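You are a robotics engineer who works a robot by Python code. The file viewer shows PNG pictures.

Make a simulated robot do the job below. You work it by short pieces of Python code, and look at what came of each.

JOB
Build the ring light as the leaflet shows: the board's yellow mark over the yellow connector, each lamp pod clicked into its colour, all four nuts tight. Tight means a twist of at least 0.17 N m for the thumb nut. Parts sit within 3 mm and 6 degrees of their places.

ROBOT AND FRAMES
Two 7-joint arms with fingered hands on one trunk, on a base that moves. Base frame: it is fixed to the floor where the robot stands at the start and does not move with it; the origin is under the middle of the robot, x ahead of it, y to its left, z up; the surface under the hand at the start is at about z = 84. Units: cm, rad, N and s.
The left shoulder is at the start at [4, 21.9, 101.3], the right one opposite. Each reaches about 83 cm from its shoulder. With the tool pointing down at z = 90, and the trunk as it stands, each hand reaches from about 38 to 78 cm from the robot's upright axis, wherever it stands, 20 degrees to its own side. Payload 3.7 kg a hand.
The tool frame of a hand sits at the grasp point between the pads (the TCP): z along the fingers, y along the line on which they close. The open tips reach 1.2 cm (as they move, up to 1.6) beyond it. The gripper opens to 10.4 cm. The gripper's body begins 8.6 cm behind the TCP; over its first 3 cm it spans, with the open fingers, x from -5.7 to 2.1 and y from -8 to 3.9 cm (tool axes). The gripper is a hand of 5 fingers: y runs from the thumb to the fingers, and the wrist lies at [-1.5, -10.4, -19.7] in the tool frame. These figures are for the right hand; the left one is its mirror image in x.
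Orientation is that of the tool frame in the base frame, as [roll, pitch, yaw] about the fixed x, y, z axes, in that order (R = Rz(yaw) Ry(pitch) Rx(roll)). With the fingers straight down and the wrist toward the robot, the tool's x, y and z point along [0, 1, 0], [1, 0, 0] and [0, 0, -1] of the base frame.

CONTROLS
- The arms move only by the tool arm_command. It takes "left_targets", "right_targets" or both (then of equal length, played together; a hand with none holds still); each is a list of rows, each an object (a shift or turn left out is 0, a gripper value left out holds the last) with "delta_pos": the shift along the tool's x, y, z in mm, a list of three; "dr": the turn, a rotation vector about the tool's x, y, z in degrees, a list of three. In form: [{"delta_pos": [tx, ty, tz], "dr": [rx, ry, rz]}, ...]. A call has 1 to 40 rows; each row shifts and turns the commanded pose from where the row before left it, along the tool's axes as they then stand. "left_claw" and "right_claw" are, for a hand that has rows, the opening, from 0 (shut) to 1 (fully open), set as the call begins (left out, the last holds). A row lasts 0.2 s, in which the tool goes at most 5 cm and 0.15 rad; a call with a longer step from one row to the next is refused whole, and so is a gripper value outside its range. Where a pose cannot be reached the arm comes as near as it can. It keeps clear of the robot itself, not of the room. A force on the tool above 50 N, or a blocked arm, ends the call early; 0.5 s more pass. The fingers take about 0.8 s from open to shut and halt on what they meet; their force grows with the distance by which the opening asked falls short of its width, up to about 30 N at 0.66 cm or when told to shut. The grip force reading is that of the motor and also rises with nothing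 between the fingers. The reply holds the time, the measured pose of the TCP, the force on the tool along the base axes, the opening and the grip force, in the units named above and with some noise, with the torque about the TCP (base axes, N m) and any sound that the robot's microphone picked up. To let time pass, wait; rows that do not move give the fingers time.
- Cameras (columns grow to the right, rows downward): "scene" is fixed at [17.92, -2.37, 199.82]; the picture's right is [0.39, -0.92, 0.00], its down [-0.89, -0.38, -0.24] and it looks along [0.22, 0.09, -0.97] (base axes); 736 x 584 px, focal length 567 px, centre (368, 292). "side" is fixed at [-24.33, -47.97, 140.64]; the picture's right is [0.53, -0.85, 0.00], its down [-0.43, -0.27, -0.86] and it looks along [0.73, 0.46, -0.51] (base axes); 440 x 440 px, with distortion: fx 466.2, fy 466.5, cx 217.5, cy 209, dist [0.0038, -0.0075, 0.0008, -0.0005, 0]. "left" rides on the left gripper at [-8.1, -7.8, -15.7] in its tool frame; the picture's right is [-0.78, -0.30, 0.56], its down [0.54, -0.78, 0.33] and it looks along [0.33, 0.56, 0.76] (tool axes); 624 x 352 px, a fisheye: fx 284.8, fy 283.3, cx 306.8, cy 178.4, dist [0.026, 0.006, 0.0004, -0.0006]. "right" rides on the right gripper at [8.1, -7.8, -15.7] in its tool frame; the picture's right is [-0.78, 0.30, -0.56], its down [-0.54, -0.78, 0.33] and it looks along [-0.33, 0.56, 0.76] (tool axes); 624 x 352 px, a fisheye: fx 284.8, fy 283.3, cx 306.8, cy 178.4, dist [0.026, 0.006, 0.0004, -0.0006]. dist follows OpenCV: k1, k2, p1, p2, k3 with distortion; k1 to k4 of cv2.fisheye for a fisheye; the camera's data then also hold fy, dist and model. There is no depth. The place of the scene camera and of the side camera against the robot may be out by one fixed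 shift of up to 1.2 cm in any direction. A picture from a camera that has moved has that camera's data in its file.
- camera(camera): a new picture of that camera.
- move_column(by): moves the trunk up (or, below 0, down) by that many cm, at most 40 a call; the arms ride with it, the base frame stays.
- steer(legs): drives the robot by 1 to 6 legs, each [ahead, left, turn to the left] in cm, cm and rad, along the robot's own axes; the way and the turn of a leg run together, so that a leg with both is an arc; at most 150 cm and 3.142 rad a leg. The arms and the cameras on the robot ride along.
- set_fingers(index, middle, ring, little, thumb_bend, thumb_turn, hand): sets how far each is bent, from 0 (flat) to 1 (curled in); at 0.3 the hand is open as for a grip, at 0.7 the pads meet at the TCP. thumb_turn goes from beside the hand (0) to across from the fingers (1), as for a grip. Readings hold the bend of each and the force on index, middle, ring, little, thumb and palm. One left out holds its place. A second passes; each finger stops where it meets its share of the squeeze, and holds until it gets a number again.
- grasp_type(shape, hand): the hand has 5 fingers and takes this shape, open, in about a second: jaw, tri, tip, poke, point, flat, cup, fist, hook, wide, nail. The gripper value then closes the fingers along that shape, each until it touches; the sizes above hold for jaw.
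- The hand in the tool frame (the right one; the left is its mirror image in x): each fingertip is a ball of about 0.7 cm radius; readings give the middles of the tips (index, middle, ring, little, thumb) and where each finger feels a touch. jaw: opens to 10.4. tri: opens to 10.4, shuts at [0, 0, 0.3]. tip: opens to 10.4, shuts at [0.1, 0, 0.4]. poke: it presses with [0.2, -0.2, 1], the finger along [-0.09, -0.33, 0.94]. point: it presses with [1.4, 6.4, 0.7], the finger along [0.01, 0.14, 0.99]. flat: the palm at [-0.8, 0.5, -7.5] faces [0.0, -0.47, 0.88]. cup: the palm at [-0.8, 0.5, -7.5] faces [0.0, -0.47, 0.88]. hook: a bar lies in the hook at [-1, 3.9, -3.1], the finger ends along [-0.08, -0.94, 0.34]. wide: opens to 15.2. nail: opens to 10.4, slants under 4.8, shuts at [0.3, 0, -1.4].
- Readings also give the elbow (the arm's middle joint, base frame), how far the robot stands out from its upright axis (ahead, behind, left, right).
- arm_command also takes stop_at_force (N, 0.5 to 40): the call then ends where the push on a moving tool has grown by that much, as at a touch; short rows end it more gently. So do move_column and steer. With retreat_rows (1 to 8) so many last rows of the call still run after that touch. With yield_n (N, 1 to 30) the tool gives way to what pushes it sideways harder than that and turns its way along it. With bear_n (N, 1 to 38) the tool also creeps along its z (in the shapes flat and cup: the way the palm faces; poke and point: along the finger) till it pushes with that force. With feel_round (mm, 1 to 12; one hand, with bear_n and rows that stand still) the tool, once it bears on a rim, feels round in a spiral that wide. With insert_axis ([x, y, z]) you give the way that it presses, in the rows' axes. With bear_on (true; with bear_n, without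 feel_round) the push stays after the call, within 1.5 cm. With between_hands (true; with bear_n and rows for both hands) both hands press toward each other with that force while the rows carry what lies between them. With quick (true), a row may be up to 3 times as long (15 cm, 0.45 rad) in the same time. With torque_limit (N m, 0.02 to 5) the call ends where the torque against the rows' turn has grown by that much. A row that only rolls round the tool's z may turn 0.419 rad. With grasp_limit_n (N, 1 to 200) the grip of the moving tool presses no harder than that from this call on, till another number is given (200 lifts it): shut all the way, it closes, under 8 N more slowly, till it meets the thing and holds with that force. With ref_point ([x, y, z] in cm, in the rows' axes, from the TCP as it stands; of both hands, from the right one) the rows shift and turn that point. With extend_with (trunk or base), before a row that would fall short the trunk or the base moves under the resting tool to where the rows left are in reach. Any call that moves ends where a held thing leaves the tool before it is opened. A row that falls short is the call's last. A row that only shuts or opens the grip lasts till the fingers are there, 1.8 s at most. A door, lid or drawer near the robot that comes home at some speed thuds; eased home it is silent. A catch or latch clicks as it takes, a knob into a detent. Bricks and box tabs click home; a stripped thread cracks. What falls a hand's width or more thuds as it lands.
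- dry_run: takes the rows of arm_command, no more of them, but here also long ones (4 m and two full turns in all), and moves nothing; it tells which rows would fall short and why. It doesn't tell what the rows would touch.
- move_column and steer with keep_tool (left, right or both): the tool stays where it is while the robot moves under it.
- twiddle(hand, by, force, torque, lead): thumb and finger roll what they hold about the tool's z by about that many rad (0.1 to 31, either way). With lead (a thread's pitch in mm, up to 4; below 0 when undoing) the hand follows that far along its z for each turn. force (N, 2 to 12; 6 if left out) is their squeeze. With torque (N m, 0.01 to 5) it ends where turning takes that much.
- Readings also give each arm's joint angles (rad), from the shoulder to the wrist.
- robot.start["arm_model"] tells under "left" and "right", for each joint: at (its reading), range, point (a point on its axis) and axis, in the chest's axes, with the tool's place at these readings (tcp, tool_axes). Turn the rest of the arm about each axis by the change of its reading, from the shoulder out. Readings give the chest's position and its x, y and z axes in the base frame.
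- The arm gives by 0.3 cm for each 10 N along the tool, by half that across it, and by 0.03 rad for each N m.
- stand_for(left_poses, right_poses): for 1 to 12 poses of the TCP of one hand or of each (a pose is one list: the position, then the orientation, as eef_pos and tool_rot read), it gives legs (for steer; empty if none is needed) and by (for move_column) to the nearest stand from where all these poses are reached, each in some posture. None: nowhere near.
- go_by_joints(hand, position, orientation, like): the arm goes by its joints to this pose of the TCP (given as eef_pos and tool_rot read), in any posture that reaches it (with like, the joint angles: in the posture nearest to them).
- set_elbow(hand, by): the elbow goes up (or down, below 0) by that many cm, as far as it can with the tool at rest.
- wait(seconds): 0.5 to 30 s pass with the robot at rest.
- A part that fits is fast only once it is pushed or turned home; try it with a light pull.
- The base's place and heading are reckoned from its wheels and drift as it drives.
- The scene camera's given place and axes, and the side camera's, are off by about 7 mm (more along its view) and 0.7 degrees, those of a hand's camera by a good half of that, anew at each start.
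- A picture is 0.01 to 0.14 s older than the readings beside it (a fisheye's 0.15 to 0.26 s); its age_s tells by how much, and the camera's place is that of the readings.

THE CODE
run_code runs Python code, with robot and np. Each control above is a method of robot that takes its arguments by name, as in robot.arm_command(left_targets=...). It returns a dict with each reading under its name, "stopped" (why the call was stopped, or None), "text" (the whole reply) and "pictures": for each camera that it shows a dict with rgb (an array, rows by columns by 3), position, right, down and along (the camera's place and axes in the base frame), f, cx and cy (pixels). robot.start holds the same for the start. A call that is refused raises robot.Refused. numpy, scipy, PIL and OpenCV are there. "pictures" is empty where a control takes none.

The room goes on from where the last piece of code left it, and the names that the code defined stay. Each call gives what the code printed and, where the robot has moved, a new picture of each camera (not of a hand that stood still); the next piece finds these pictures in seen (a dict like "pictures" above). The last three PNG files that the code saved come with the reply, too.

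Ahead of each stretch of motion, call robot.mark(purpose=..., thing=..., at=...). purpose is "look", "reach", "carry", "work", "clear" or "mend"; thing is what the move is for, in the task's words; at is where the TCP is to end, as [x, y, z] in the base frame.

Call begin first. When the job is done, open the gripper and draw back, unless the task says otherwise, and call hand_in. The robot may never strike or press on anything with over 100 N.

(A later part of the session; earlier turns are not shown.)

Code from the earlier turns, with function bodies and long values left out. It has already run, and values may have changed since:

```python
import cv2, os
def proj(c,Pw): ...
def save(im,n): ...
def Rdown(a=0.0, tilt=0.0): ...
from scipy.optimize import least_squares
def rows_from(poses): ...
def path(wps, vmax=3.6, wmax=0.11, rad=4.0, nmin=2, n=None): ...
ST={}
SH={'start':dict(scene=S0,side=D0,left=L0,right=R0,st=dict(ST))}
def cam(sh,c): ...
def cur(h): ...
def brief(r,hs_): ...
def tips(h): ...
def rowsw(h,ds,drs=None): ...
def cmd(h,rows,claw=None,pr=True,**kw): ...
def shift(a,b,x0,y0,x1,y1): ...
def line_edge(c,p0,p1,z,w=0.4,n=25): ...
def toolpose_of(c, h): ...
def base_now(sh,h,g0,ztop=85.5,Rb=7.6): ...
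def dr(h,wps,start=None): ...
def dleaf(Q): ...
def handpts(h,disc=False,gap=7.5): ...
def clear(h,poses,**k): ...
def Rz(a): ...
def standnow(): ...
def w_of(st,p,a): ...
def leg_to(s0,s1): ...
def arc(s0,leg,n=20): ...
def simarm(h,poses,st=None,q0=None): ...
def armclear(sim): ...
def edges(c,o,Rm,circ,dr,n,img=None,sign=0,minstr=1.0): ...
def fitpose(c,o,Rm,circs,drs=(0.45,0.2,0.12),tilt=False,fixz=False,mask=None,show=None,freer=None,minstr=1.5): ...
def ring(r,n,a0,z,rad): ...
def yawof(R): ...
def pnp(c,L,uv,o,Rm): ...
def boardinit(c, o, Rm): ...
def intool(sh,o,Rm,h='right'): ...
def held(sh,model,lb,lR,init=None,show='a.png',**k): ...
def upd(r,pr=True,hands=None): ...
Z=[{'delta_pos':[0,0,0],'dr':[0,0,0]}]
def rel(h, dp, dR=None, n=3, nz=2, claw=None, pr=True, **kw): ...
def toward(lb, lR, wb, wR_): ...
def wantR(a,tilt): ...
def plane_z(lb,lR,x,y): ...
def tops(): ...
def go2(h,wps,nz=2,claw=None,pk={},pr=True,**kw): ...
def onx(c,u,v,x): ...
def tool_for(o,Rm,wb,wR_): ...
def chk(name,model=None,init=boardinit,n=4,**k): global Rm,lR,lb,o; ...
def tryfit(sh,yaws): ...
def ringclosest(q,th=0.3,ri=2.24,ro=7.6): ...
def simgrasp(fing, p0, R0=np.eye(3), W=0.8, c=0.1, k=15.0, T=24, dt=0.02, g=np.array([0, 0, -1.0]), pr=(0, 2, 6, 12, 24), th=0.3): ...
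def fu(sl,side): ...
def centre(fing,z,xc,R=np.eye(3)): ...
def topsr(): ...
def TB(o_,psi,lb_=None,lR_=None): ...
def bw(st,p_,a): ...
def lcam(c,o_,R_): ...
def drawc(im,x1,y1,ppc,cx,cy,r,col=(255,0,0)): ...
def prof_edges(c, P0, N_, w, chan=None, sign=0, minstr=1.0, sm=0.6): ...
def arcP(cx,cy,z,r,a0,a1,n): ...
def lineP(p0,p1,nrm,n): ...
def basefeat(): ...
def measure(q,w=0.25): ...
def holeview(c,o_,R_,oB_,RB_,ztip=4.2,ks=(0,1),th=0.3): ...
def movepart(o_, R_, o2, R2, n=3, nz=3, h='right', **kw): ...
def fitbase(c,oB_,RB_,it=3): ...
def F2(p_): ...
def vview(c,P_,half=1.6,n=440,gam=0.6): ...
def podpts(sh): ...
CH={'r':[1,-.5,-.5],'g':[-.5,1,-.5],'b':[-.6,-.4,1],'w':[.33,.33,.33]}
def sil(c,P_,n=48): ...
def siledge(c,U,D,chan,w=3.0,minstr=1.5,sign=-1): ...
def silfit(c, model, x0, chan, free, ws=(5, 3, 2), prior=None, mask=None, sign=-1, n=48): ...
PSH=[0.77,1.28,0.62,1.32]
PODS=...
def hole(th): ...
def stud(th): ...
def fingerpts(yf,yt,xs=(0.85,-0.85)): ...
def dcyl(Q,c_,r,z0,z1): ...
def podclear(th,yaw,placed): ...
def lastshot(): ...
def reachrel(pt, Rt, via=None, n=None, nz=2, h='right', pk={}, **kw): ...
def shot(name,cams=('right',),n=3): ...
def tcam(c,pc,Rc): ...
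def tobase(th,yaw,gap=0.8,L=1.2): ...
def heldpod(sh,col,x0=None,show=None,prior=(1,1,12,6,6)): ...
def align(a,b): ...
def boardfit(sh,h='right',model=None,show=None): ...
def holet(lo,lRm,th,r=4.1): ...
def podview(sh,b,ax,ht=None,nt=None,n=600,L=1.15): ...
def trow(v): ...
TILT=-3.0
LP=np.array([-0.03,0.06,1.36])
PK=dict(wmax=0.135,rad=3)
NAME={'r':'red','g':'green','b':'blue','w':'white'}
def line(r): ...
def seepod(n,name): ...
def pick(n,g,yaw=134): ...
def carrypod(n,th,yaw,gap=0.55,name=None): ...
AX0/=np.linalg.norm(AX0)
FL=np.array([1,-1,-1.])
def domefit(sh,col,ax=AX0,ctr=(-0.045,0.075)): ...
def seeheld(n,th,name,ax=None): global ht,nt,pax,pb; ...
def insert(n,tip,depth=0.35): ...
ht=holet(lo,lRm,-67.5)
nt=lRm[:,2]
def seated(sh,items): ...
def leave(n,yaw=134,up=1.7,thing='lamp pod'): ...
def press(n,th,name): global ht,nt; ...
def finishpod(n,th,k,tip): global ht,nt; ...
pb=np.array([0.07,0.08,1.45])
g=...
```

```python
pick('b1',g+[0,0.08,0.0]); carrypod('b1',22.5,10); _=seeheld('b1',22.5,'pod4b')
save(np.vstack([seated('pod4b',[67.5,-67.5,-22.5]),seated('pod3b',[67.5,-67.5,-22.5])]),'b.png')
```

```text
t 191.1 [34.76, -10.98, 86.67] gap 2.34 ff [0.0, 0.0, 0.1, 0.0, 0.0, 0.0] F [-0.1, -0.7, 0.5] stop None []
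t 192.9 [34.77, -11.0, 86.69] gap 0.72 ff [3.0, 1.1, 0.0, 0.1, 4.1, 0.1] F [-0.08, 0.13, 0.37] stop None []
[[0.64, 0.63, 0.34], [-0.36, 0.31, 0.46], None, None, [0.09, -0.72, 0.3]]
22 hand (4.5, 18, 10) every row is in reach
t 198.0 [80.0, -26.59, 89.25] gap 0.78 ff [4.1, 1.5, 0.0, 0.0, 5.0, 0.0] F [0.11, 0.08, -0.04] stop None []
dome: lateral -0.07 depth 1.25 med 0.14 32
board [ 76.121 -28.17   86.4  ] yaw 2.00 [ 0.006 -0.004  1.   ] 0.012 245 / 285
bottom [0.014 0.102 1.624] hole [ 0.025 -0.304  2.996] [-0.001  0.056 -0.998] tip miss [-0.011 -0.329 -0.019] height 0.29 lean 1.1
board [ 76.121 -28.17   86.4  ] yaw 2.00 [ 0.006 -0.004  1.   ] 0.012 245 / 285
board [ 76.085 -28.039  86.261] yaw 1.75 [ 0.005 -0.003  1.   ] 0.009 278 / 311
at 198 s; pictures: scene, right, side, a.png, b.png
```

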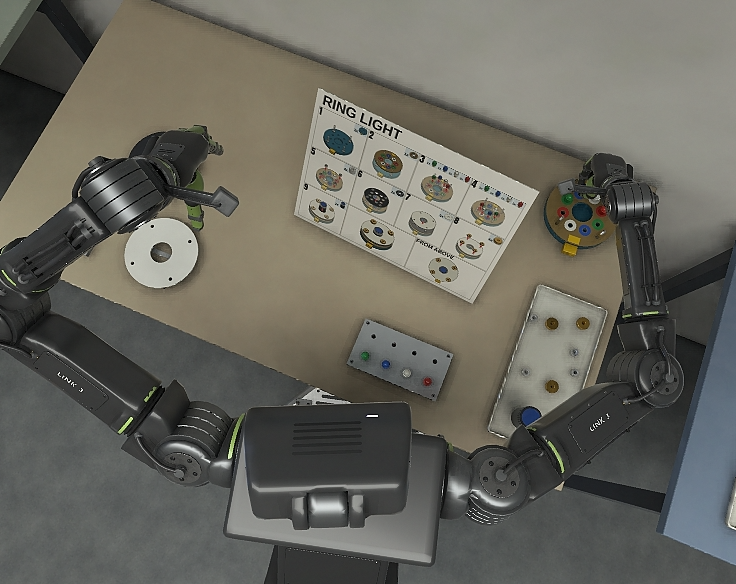

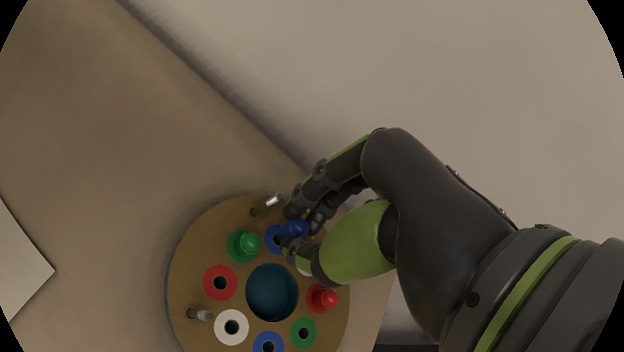

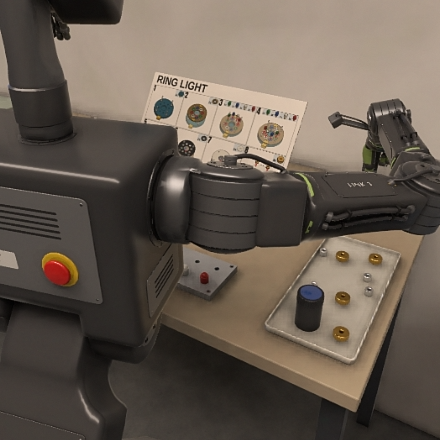

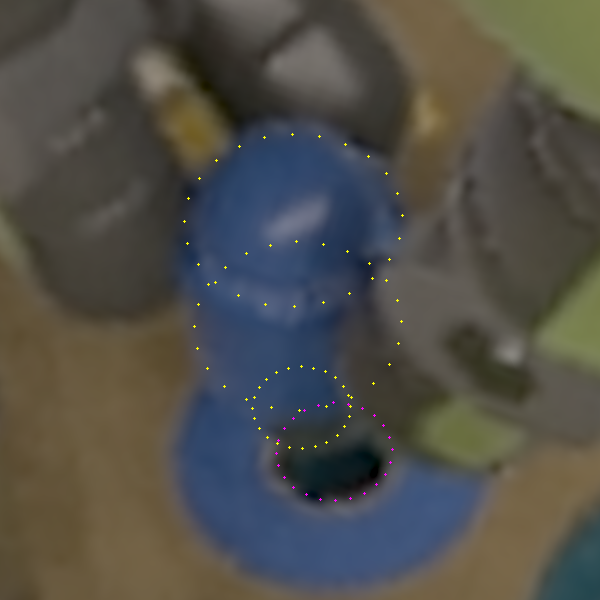

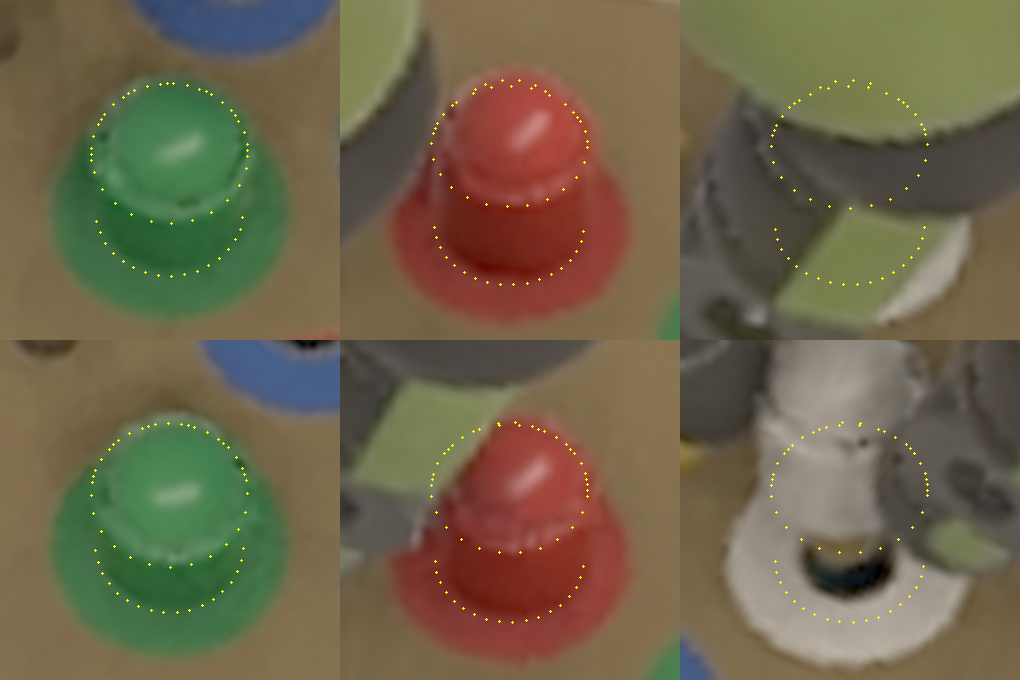

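```python
print(ST['right_fingertips'],ST['right_touch'])
pb=np.array([0.09,-0.08,1.5])
if finishpod('b1',22.5,4,[0.10,-0.17,2.6]):
    leave('w2'); g=seepod('w2','pod5a')
```

```text
[[0.9, 1.02, 0.44], [-0.9, 0.8, 0.33], [-2.49, -0.55, -6.39], [-3.65, -0.61, -6.95], [-0.01, -1.47, 0.31]] [[0.6, 0.64, 0.33], [-0.45, 0.43, 0.45], None, None, [0.25, -0.74, 0.25]]
t 199.6 [79.62, -26.6, 88.37] gap 0.81 ff [4.0, 1.6, 0.0, 0.1, 4.9, 0.1] F [-0.09, 0.07, -0.07] stop None []
board [ 76.032 -28.203  86.344] yaw 2.03 [ 0.003 -0.004  1.   ] 0.013 230 / 279
left 0.64 miss [0.044 0.091 0.005]
t 201.4 [79.77, -26.81, 87.91] gap 0.62 ff [9.2, 5.8, 0.0, 0.0, 13.1, 0.0] F [-0.14, -1.75, 7.36] stop None []
[[0.64, 0.73, 0.43], [-0.52, 0.52, 0.49], None, None, [0.11, -0.8, 0.35]]
snap False
board [ 76.059 -28.218  86.26 ] yaw 1.98 [ 0.003 -0.007  1.   ] 0.013 217 / 271
[ 0.077 -0.094  1.62 ]
at 201 s; pictures: scene, right, side, b.png
```

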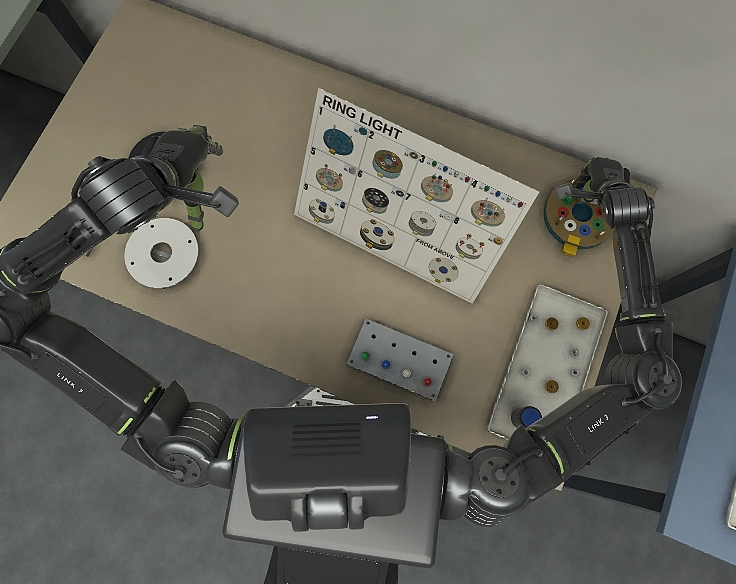

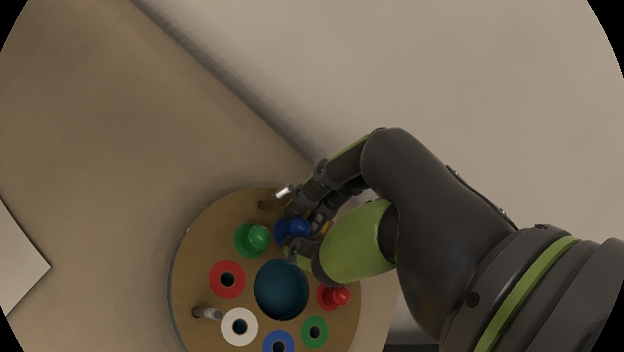

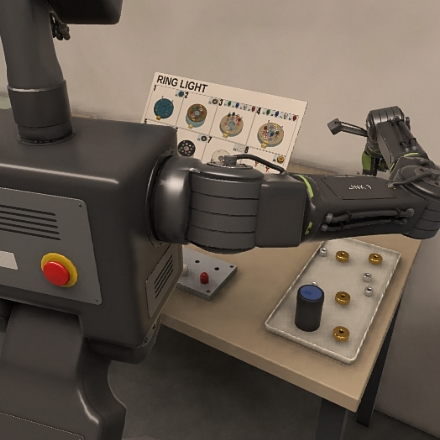

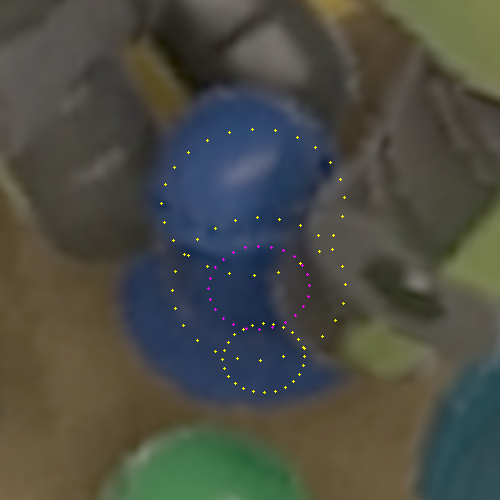

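```python
robot.mark(purpose='work',thing='blue lamp pod',at=[float(v) for v in cur('right')[0]-[0,0,0.3]])
r=cmd('right',[trow(-nt*0.1+[-0.04,-0.02,0]),trow(-nt*0.12+[-0.03,-0.02,0]),trow(-nt*0.12)]+Z*2,stop_at_force=6.0,pr=False); line(r); print(r.get('right_touch'))
shot('pod4e',n=2); lo,lRm=boardfit('pod4e'); ht=holet(lo,lRm,22.5); nt=lRm[:,2]; print(ht); save(podview('pod4e',ht,-nt,ht,nt,n=500),'b.png')
```

```text
t 202.8 [79.68, -26.75, 87.38] gap 0.61 ff [9.5, 5.3, 0.0, 0.1, 12.1, 0.0] F [0.56, -2.31, 9.22] stop stopped in row 5 (right hand): the force on the tool changed by as much as was asked; the commanded pose now lies on the row's line, as far along as the tool got ['heard: snap']
[[0.67, 0.68, 0.35], [-0.44, 0.38, 0.44], None, None, [0.03, -0.82, 0.23]]
board [ 75.99  -28.133  86.27 ] yaw 2.11 [ 0.006 -0.002  1.   ] 0.012 225 / 271
[ 0.238 -0.057  1.263]
at 203 s; pictures: scene, right, side, b.png
```

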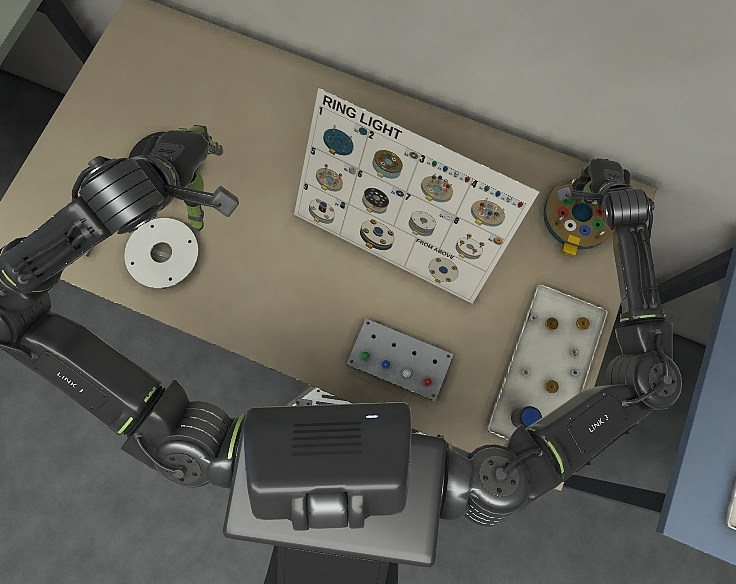

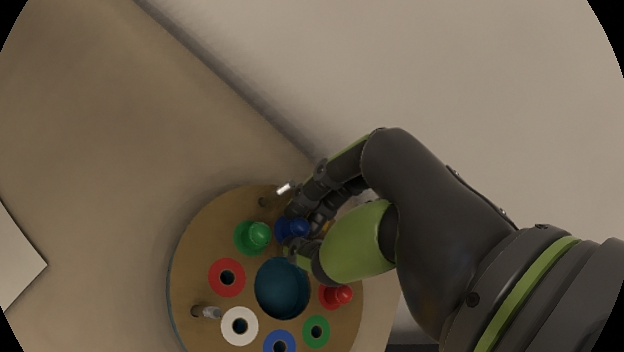

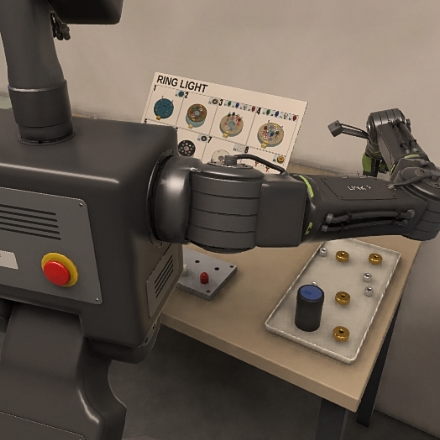

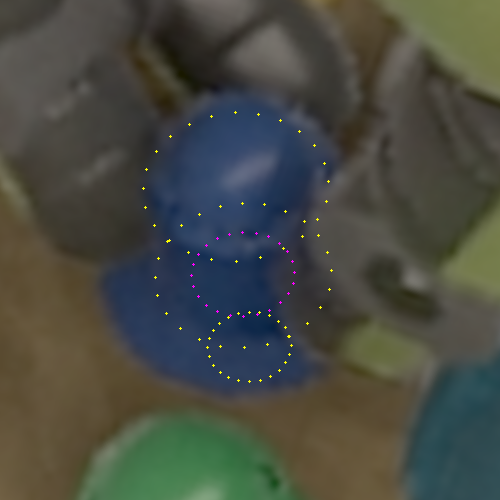

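```python
def pull():
    f=max(ST.get('right_mean force',ST['right_wrist_force'])[2],0); up=0.075*(f+2.2)
    r=cmd('right',[trow(nt*up/2)]*2+Z*2,pr=False); line(r); return r['right_mean force'][2]
def domefit2(sh,col,zb,ax=AX0):
    c=cam(sh,'right'); pc,Rc=toolpose_of(SH[sh]['right'],'right'); q=tcam(c,pc,Rc); Rr=align(np.array([0,0,1.]),-ax*FL); up=-ax*FL
    bot=lambda x: np.array([x[0],x[1],zb])*FL
    u0=proj(q,bot([0,0])); du=proj(q,bot([0,0])+up)-u0; du/=np.linalg.norm(du); x=np.array([0,0.05]); P_=podpts([0.77,1.32,0.62,1.36])@Rr.T
    for w in (5,3,2):
        U,D=sil(q,P_+bot(x),72); k=D@du>0.15; U,D=U[k],D[k]
        e=siledge(q,U,D,CH[col],w); ok=np.isfinite(e); hm=((U+D*np.nan_to_num(e)[:,None])*D).sum(1)
        s_=least_squares(lambda y:((proj(q,P_+bot(y))@D.T).max(0)-hm)[ok],x,loss='cauchy',f_scale=0.35,x_scale=0.1); x=s_.x
    return bot(x)*FL
for s,col,zp in [('pod1e','g',86.92),('pod2b','r',86.72),('pod3b','w',86.90),('pod4b','b',86.69)]: print(s,domefit2(s,col,zp-85.47-0.05))
if pull()<-0.5:
    leave('w2'); g=seepod('w2','pod5a')
```

```text
pod1e [-0.086  0.041  1.4  ]
pod2b [-0.115  0.013  1.2  ]
pod3b [0.135 0.018 1.38 ]
pod4b [ 0.288 -0.152  1.17 ]
t 203.9 [79.84, -26.95, 88.05] gap 0.56 ff [8.2, 4.1, 0.0, 0.0, 11.2, 0.0] F [-0.95, -0.43, -5.87] stop None []
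23 hand (4.9, 3, 10) every row is in reach
t 211.0 [30.34, -6.66, 88.68] gap 2.4 ff [0.1, 0.0, 0.0, 0.0, 0.0, 0.0] F [-0.14, 0.01, -0.28] stop None []
b2 [0.023 0.003] 0.21 31 35
w2 [0.084 0.109] 0.66 20 46
r2 [-0.002 -0.033] 0.21 39 48
pod in tool [ 0.016 -0.229  3.178]
at 211 s; pictures: scene, right, side, a.png
```

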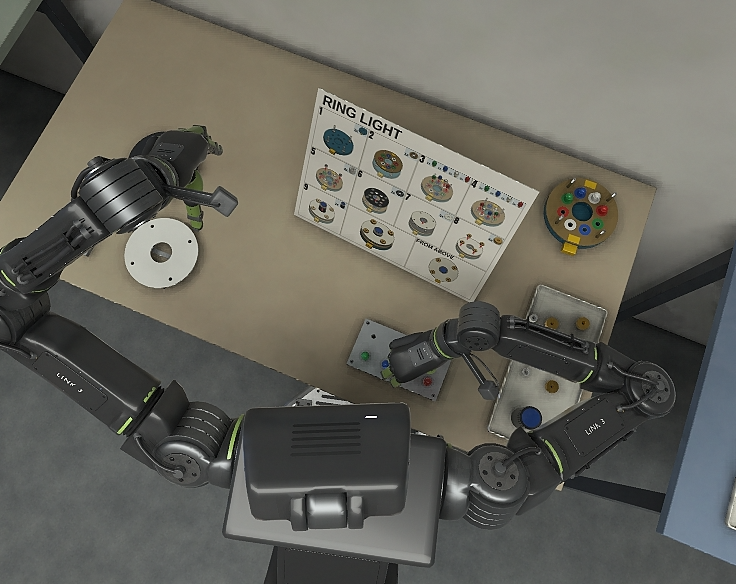

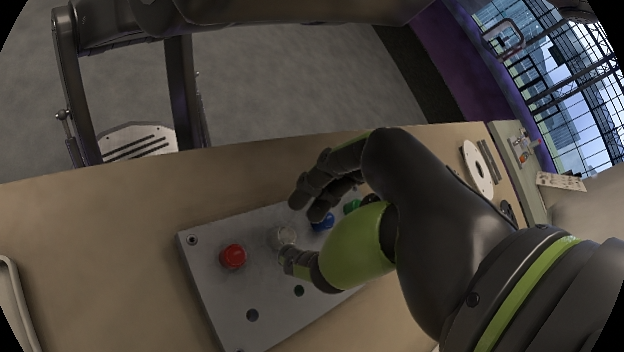

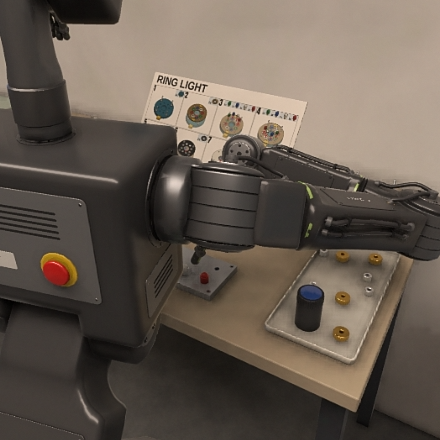

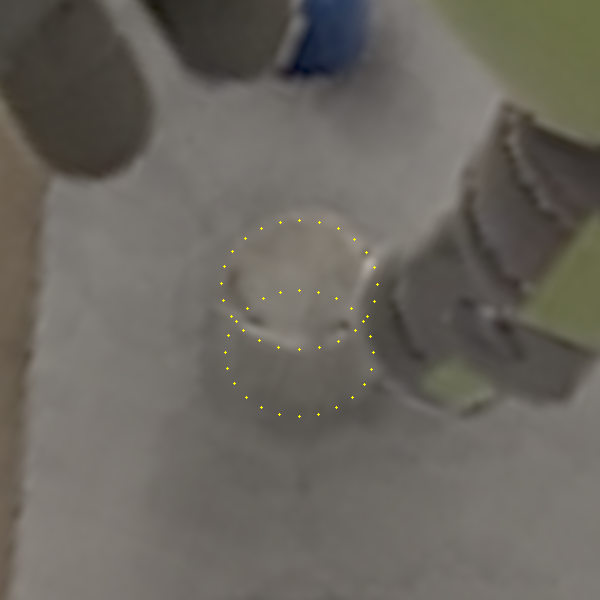

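```python
def seeheld(n,th,name,ax=None):
    global pb,pax,ht,nt,ptip
    if name not in SH: shot(name,n=4)
    pax=AX0 if ax is None else np.array(ax)/np.linalg.norm(ax); pb=domefit2(name,n[0],ZP-85.47-0.05,pax)+[0.01,0.05,0]
    lo,lRm=boardfit(name); ht=holet(lo,lRm,th); nt=lRm[:,2]; ptip=tip=pb+1.1*pax
    print('bottom',pb,'hole',ht,nt,'tip miss',(ht-tip)-nt*((ht-tip)@nt),'height %.2f'%((tip-ht)@nt),'lean %.1f'%np.degrees(np.arccos(-pax@nt)))
    im=podview(name,pb,pax,ht,nt,L=1.1); save(im,'a.png'); return im
def press(n,th,name):
    global ht,nt
    shot(name,n=2); lo,lRm=boardfit(name); ht=holet(lo,lRm,th); nt=lRm[:,2]; b=pb; rem=(b-ht)@nt; miss=(ht-b)-nt*((ht-b)@nt); print('left %.2f'%rem,'miss',miss)
    assert rem<1.05
    p,R=cur('right'); robot.mark(purpose='work',thing=NAME[n[0]]+' lamp pod',at=[float(v) for v in p-[0,0,rem]])
    tot=rem+0.48; ss=np.array([0.2,0.22,0.2,0.15,0.12,0.11])*tot
    r=cmd('right',[trow(-nt*s+(miss*0.3 if i<2 else 0)) for i,s in enumerate(ss)]+Z*2,stop_at_force=10.0,grasp_limit_n=12,pr=False); line(r)
    if 'snap' not in r['text']:
        r=cmd('right',[trow(-nt*0.12)]*2+Z*2,stop_at_force=6.0,pr=False); line(r)
        if 'snap' not in r['text']: return False
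    f=max(r.get('right_mean force',r['right_wrist_force'])[2],0); up=0.05*f+0.22
    r=cmd('right',[trow(nt*up/2)]*2+Z*2,pr=False); line(r); return True
pick('w2',g+[0,0.08,0.02]); ZP=ST['right_eef_pos'][2]; carrypod('w2',157.5,35); _=seeheld('w2',157.5,'pod5b')
```

```text
t 212.3 [30.61, -6.76, 86.9] gap 2.4 ff [0.0, 0.0, 0.0, 0.0, 0.0, 0.1] F [-0.3, 0.5, -0.1] stop None []
t 214.0 [30.57, -6.76, 86.91] gap 0.95 ff [1.8, 2.3, 0.0, 0.0, 3.8, 0.0] F [-0.17, 0.13, 0.09] stop None []
[[0.6, 0.68, 0.43], [-0.48, 0.69, 0.39], None, None, [0.06, -0.66, 0.28]]
22 hand (6.2, 8, 1) every row is in reach
t 219.4 [71.94, -26.86, 89.38] gap 0.87 ff [2.3, 3.2, 0.0, 0.1, 4.7, 0.0] F [0.18, 0.22, -0.17] stop None []
board [ 76.112 -28.264  86.301] yaw 1.85 [-0.003 -0.003  1.   ] 0.028 144 / 251
bottom [0.058 0.122 1.39 ] hole [-0.167  0.197  3.061] [-0.     0.047 -0.999] tip miss [-0.246  0.162  0.008] height 0.57 lean 1.2
at 219 s; pictures: scene, right, side, a.png
```

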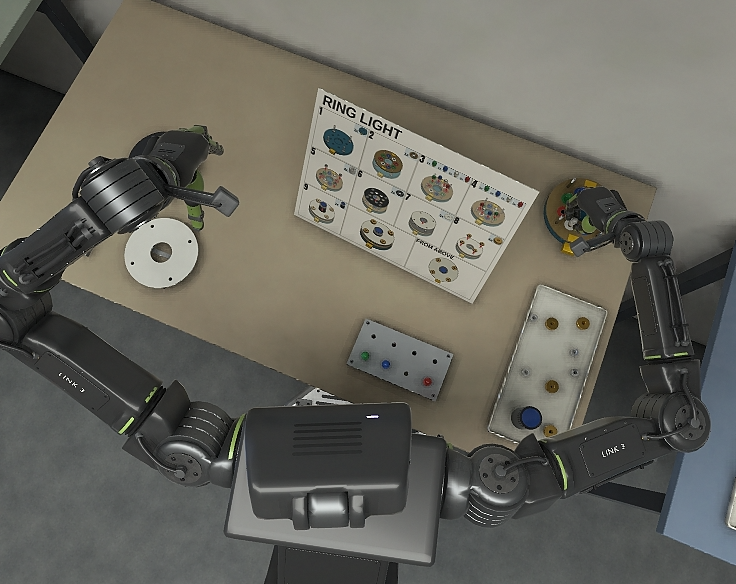

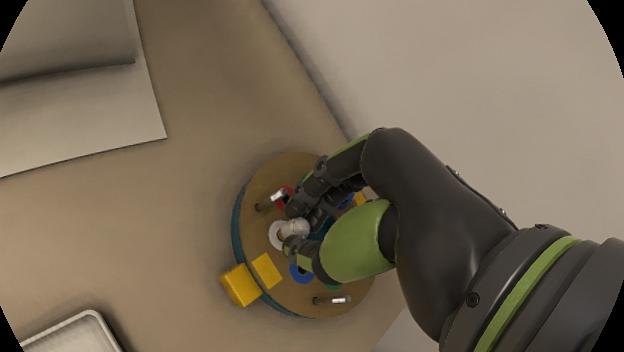

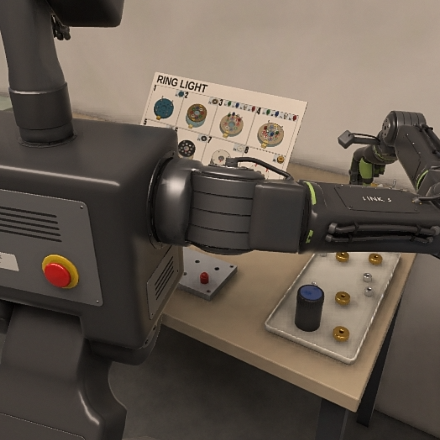

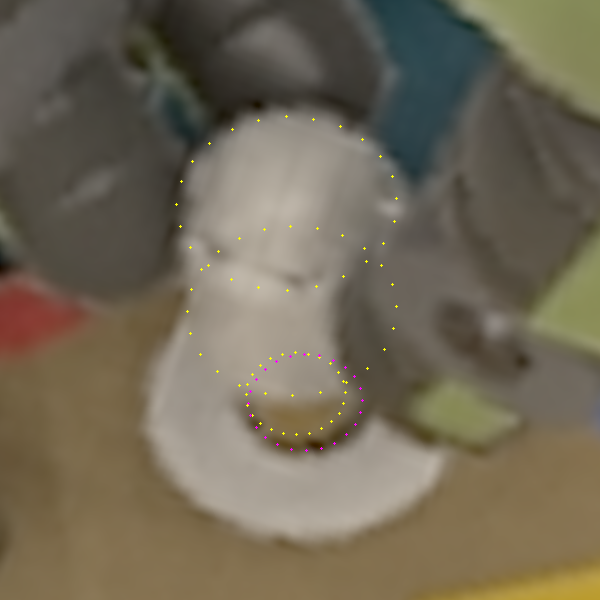

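```python
if finishpod('w2',157.5,5,ptip+[0.02,-0.04,0]):
    leave('r2'); g=seepod('r2','pod6a')
```

```text
t 221.3 [72.22, -26.96, 88.5] gap 0.78 ff [2.5, 2.2, 0.0, 0.0, 3.5, 0.0] F [0.08, -0.02, -0.29] stop None []
board [ 76.191 -28.164  86.194] yaw 2.11 [-0.001 -0.001  1.   ] 0.032 135 / 241
left 0.86 miss [ 0.038 -0.015 -0.001]
t 223.1 [72.3, -26.94, 87.72] gap 0.78 ff [6.9, 6.3, 0.0, 0.1, 11.9, 0.0] F [-0.88, 0.78, 6.68] stop None ['heard: snap']
t 224.4 [72.19, -27.04, 87.76] gap 0.67 ff [6.5, 6.8, 0.0, 0.0, 7.9, 0.0] F [1.36, 1.63, 0.3] stop None []
snap True
board [ 76.15  -28.139  86.128] yaw 1.86 [-0.005 -0.004  1.   ] 0.033 143 / 247
[0.133 0.106 1.487]
at 224 s; pictures: scene, right, side, b.png
```

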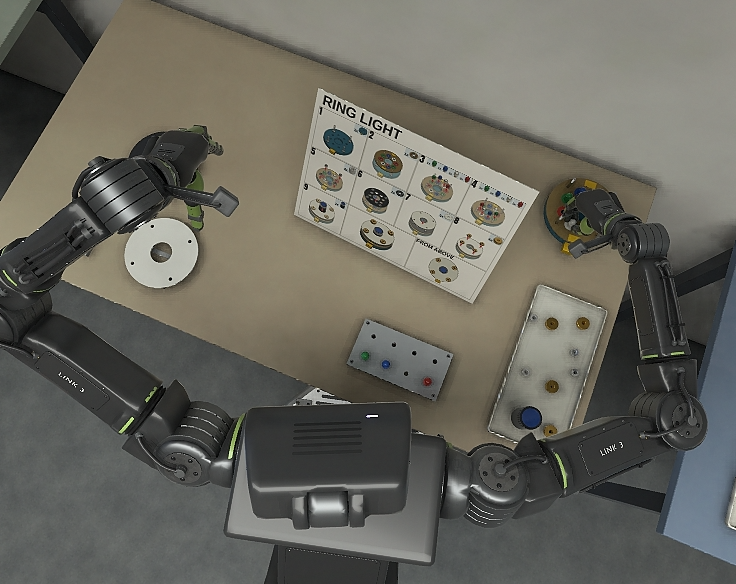

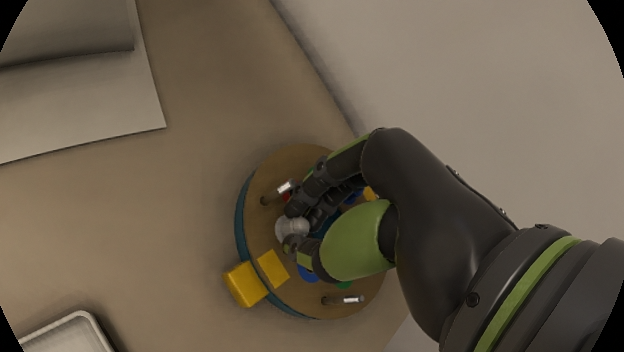

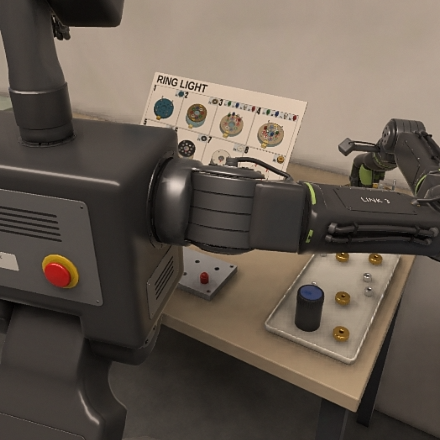

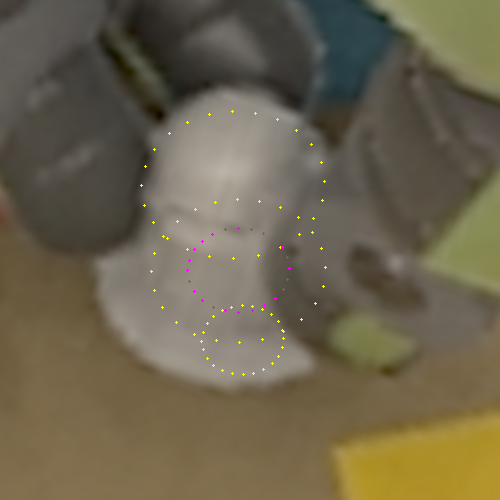

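```python
r=cmd('right',[trow(nt*0.2)]+Z*2,pr=False); line(r)
if r['right_mean force'][2]<-0.7:
    leave('r2'); g=seepod('r2','pod6a')
```

```text
t 225.1 [72.2, -27.05, 87.76] gap 0.71 ff [6.4, 8.2, 0.1, 0.0, 9.7, 0.0] F [1.46, 0.21, -1.86] stop None []
21 hand (5.7, 12, 1) every row is in reach
t 231.3 [30.62, -11.03, 88.44] gap 2.42 ff [0.1, 0.0, 0.0, 0.0, 0.0, 0.0] F [0.19, -0.11, -0.32] stop None []
r2 [ 0.153 -0.27 ] 0.13 43 48
pod in tool [ 0.204 -0.075  2.869]
at 231 s; pictures: scene, right, side, a.png
```

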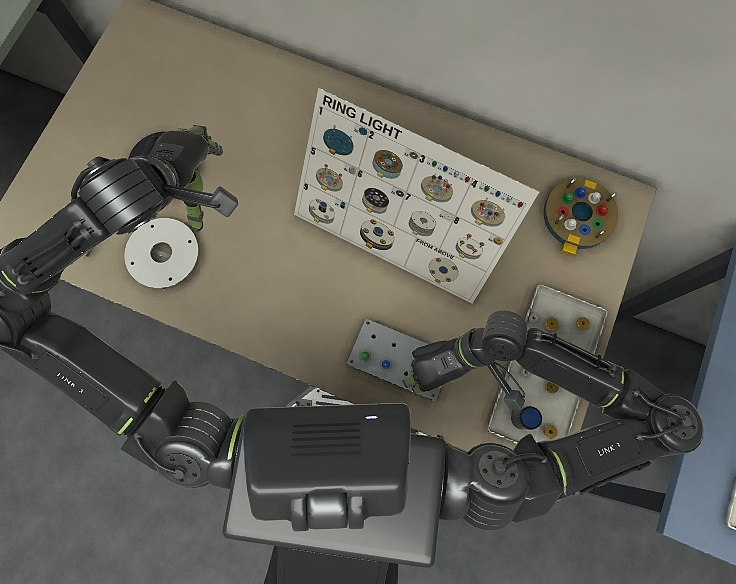

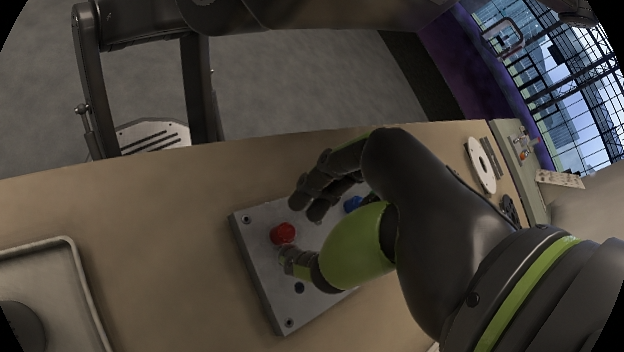

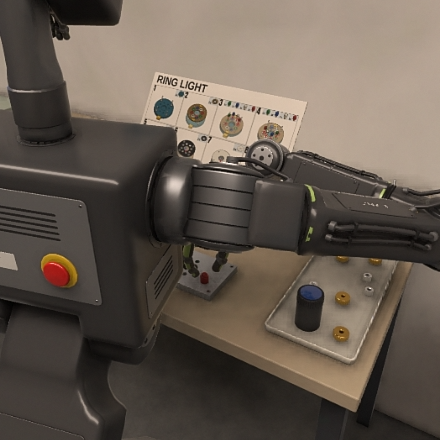

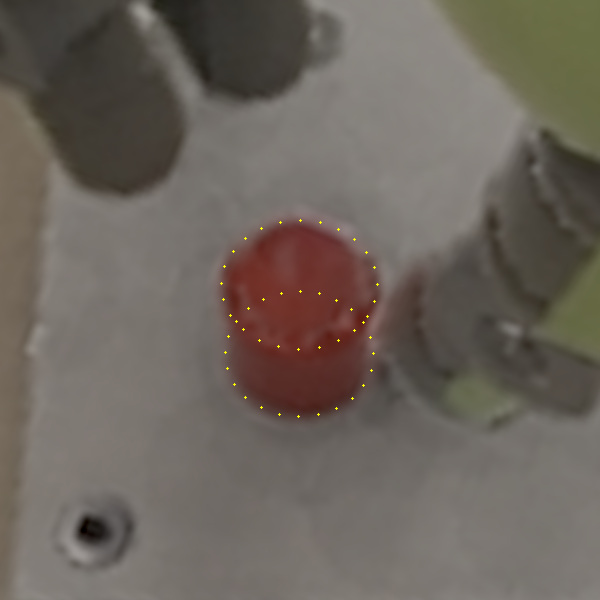

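```python
pick('r2',g+[0,0.08,0.02]); ZP=ST['right_eef_pos'][2]; carrypod('r2',112.5,86); _=seeheld('r2',112.5,'pod6b')
```

```text
t 232.6 [30.44, -11.04, 86.95] gap 2.42 ff [0.1, 0.0, 0.0, 0.1, 0.0, 0.0] F [-0.3, -0.3, 0.6] stop None []
t 234.2 [30.45, -11.05, 86.95] gap 0.93 ff [2.2, 1.6, 0.0, 0.1, 3.9, 0.0] F [0.1, -0.04, 0.23] stop None []
[[0.62, 0.81, 0.38], [-0.47, 0.68, 0.33], None, None, [0.09, -0.7, 0.33]]
20 hand (5.9, 8, 1) every row is in reach
t 239.2 [74.44, -24.83, 89.19] gap 0.96 ff [3.0, 1.9, 0.0, 0.0, 4.3, 0.0] F [0.11, 0.33, -0.2] stop None []
board [ 76.057 -28.239  86.262] yaw 1.93 [0.004 0.003 1.   ] 0.012 223 / 278
bottom [0.116 0.157 1.43 ] hole [0.016 0.066 2.874] [-0.004  0.055 -0.998] tip miss [-0.124 -0.011 -0.   ] height 0.35 lean 0.9
at 239 s; pictures: scene, right, side, a.png
```

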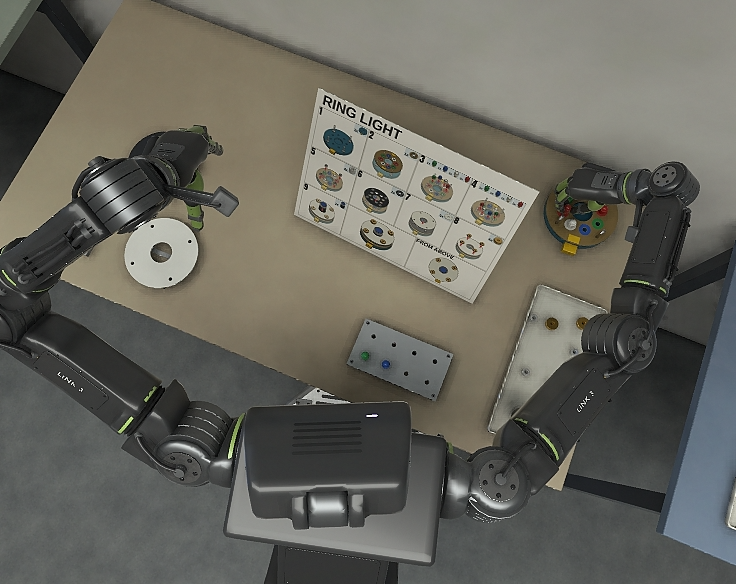

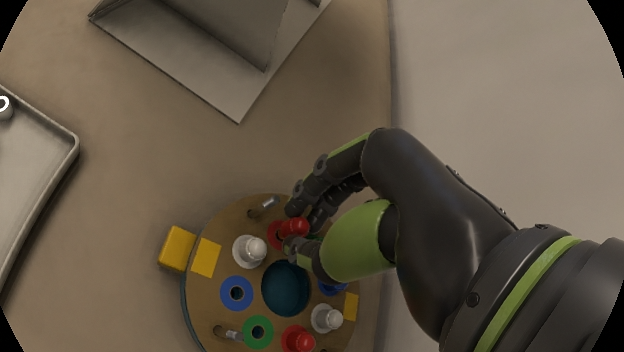

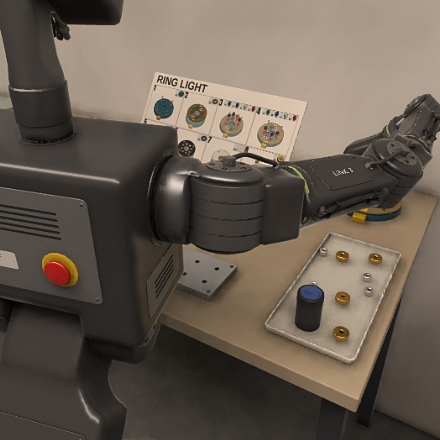

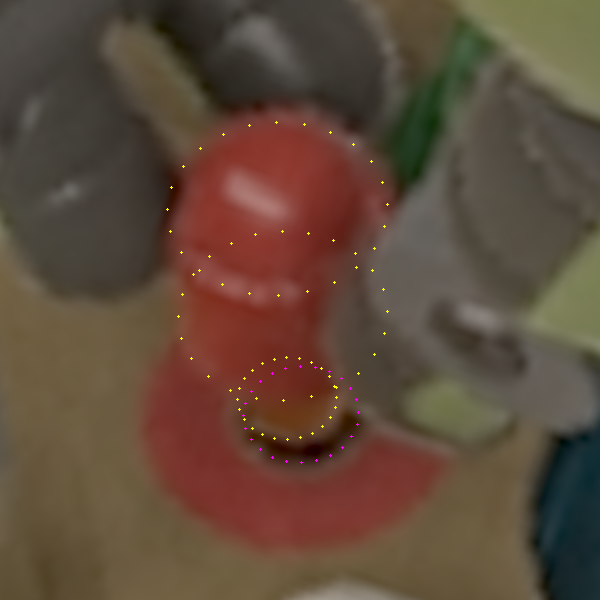

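```python
def press(n,th,name):
    global ht,nt
    shot(name,n=2); lo,lRm=boardfit(name); ht=holet(lo,lRm,th); nt=lRm[:,2]; b=pb; rem=(b-ht)@nt; miss=(ht-b)-nt*((ht-b)@nt); print('left %.2f'%rem,'miss',miss)
    assert rem<1.05
    p,R=cur('right'); robot.mark(purpose='work',thing=NAME[n[0]]+' lamp pod',at=[float(v) for v in p-[0,0,rem]])
    tot=rem+0.48; ss=np.array([0.2,0.22,0.2,0.15,0.12,0.11])*tot
    r=cmd('right',[trow(-nt*s+(miss*0.3 if i<2 else 0)) for i,s in enumerate(ss)]+Z*2,stop_at_force=10.0,grasp_limit_n=12,pr=False); line(r)
    if 'snap' not in r['text']:
        r=cmd('right',[trow(-nt*0.12)]*2+Z*2,stop_at_force=6.0,pr=False); line(r)
        if 'snap' not in r['text']: return False
    f=max(r.get('right_mean force',r['right_wrist_force'])[2],0); up=0.06*f+0.3
    r=cmd('right',[trow(nt*up/2)]*2+Z*2,pr=False); line(r)
    if r['right_mean force'][2]>-0.7: r=cmd('right',[trow(nt*0.2)]+Z*2,pr=False); line(r)
    return True
if finishpod('r2',112.5,6,ptip+[-0.02,-0.04,0]):
    leave('g2'); g=seepod('g2','pod7a')
```

```text
t 241.0 [74.45, -24.6, 88.67] gap 0.97 ff [2.8, 2.0, 0.1, 0.0, 5.0, 0.0] F [0.0, -0.3, 1.7] stop stopped in row 6 (right hand): the force on the tool changed by as much as was asked; the commanded pose now lies on the row's line, as far along as the tool got []
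board [ 76.228 -28.234  86.225] yaw 1.93 [0.006 0.006 1.   ] 0.015 223 / 271
[ 0.016 -0.079  2.408]
at 241 s; pictures: scene, right, side, b.png
```

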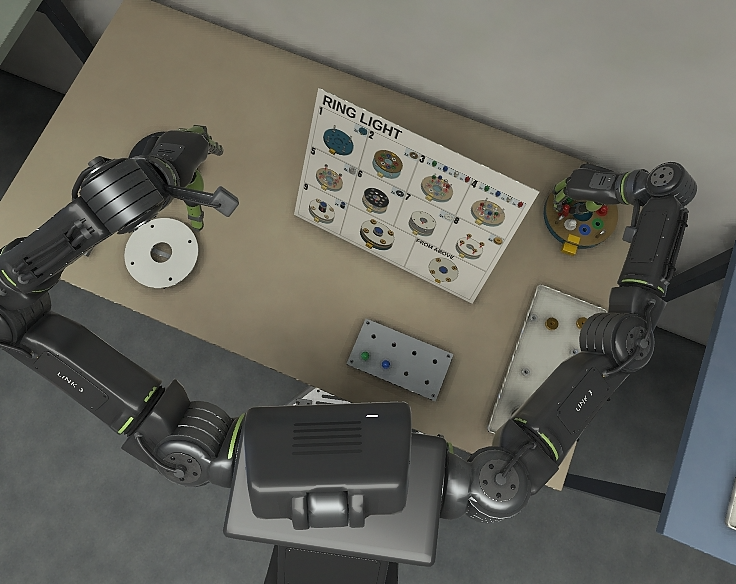

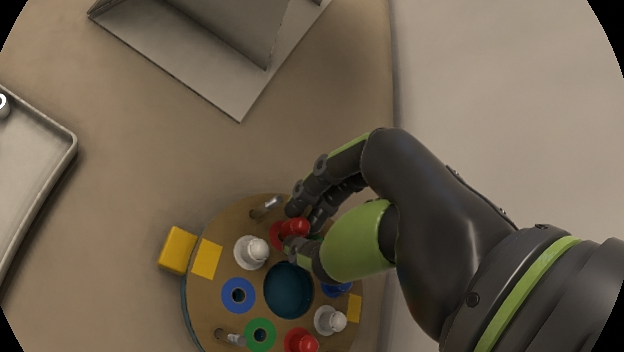

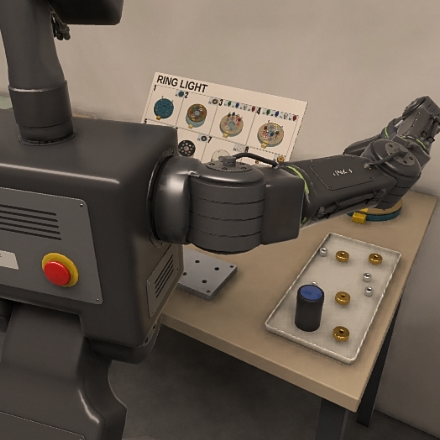

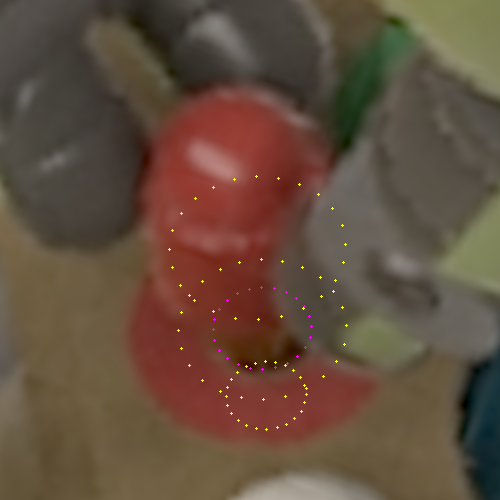

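```python
tip=ptip+[-0.01,-0.02,-0.05]; miss=(ht-tip)-nt*((ht-tip)@nt); print(miss)
robot.mark(purpose='carry',thing='red lamp pod',at=[74.55,-24.78,88.3])
r=cmd('right',[trow(miss*0.5+nt*0.08),trow(miss*0.5),trow(-nt*0.2),trow(-nt*0.2)]+Z*2,stop_at_force=2.5,pr=False); line(r)
ok=r['stopped'] is None and r['right_mean force'][2]<1.2
if ok: ok=press('r2',112.5,'pod6e'); print('snap',ok)
shot('pod6f',n=2); lo,lRm=boardfit('pod6f'); ht=holet(lo,lRm,112.5); nt=lRm[:,2]; print(ht); save(podview('pod6f',ht,-nt,ht,nt,n=500),'b.png')
if ok and ST['right_mean force'][2]<-0.7:
    leave('g2'); g=seepod('g2','pod7a')
```

```text
[-0.112 -0.159 -0.008]
t 242.3 [74.56, -24.65, 88.36] gap 0.96 ff [3.8, 2.8, 0.0, 0.0, 4.6, 0.1] F [-0.18, 0.35, 0.22] stop None []
board [ 76.192 -28.265  86.308] yaw 1.90 [0.005 0.003 1.   ] 0.014 212 / 269
left 0.62 miss [-0.045 -0.031 -0.002]
t 244.1 [74.69, -24.85, 87.6] gap 0.95 ff [8.0, 6.7, 0.1, 0.0, 11.6, 0.0] F [1.12, 0.02, 5.39] stop None ['heard: snap']
t 245.1 [74.69, -24.78, 87.72] gap 0.89 ff [7.9, 6.9, 0.1, 0.1, 9.2, 0.0] F [1.37, 1.98, -2.45] stop None []
snap True
board [ 76.158 -28.27   86.219] yaw 2.02 [0.003 0.004 1.   ] 0.013 207 / 261
[0.225 0.187 1.413]
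23 hand (5.3, 12, 1) every row is in reach
t 251.7 [30.3, 1.89, 88.37] gap 2.48 ff [0.0, 0.0, 0.0, 0.0, 0.0, 0.0] F [-0.22, 0.08, -0.17] stop None []
g2 [-0.08 -0.2 ] 0.22 35 48
b2 [-0.06  -0.192] 0.28 38 48
pod in tool [-0.101 -0.119  2.859]
at 252 s; pictures: scene, right, side, b.png, a.png
```

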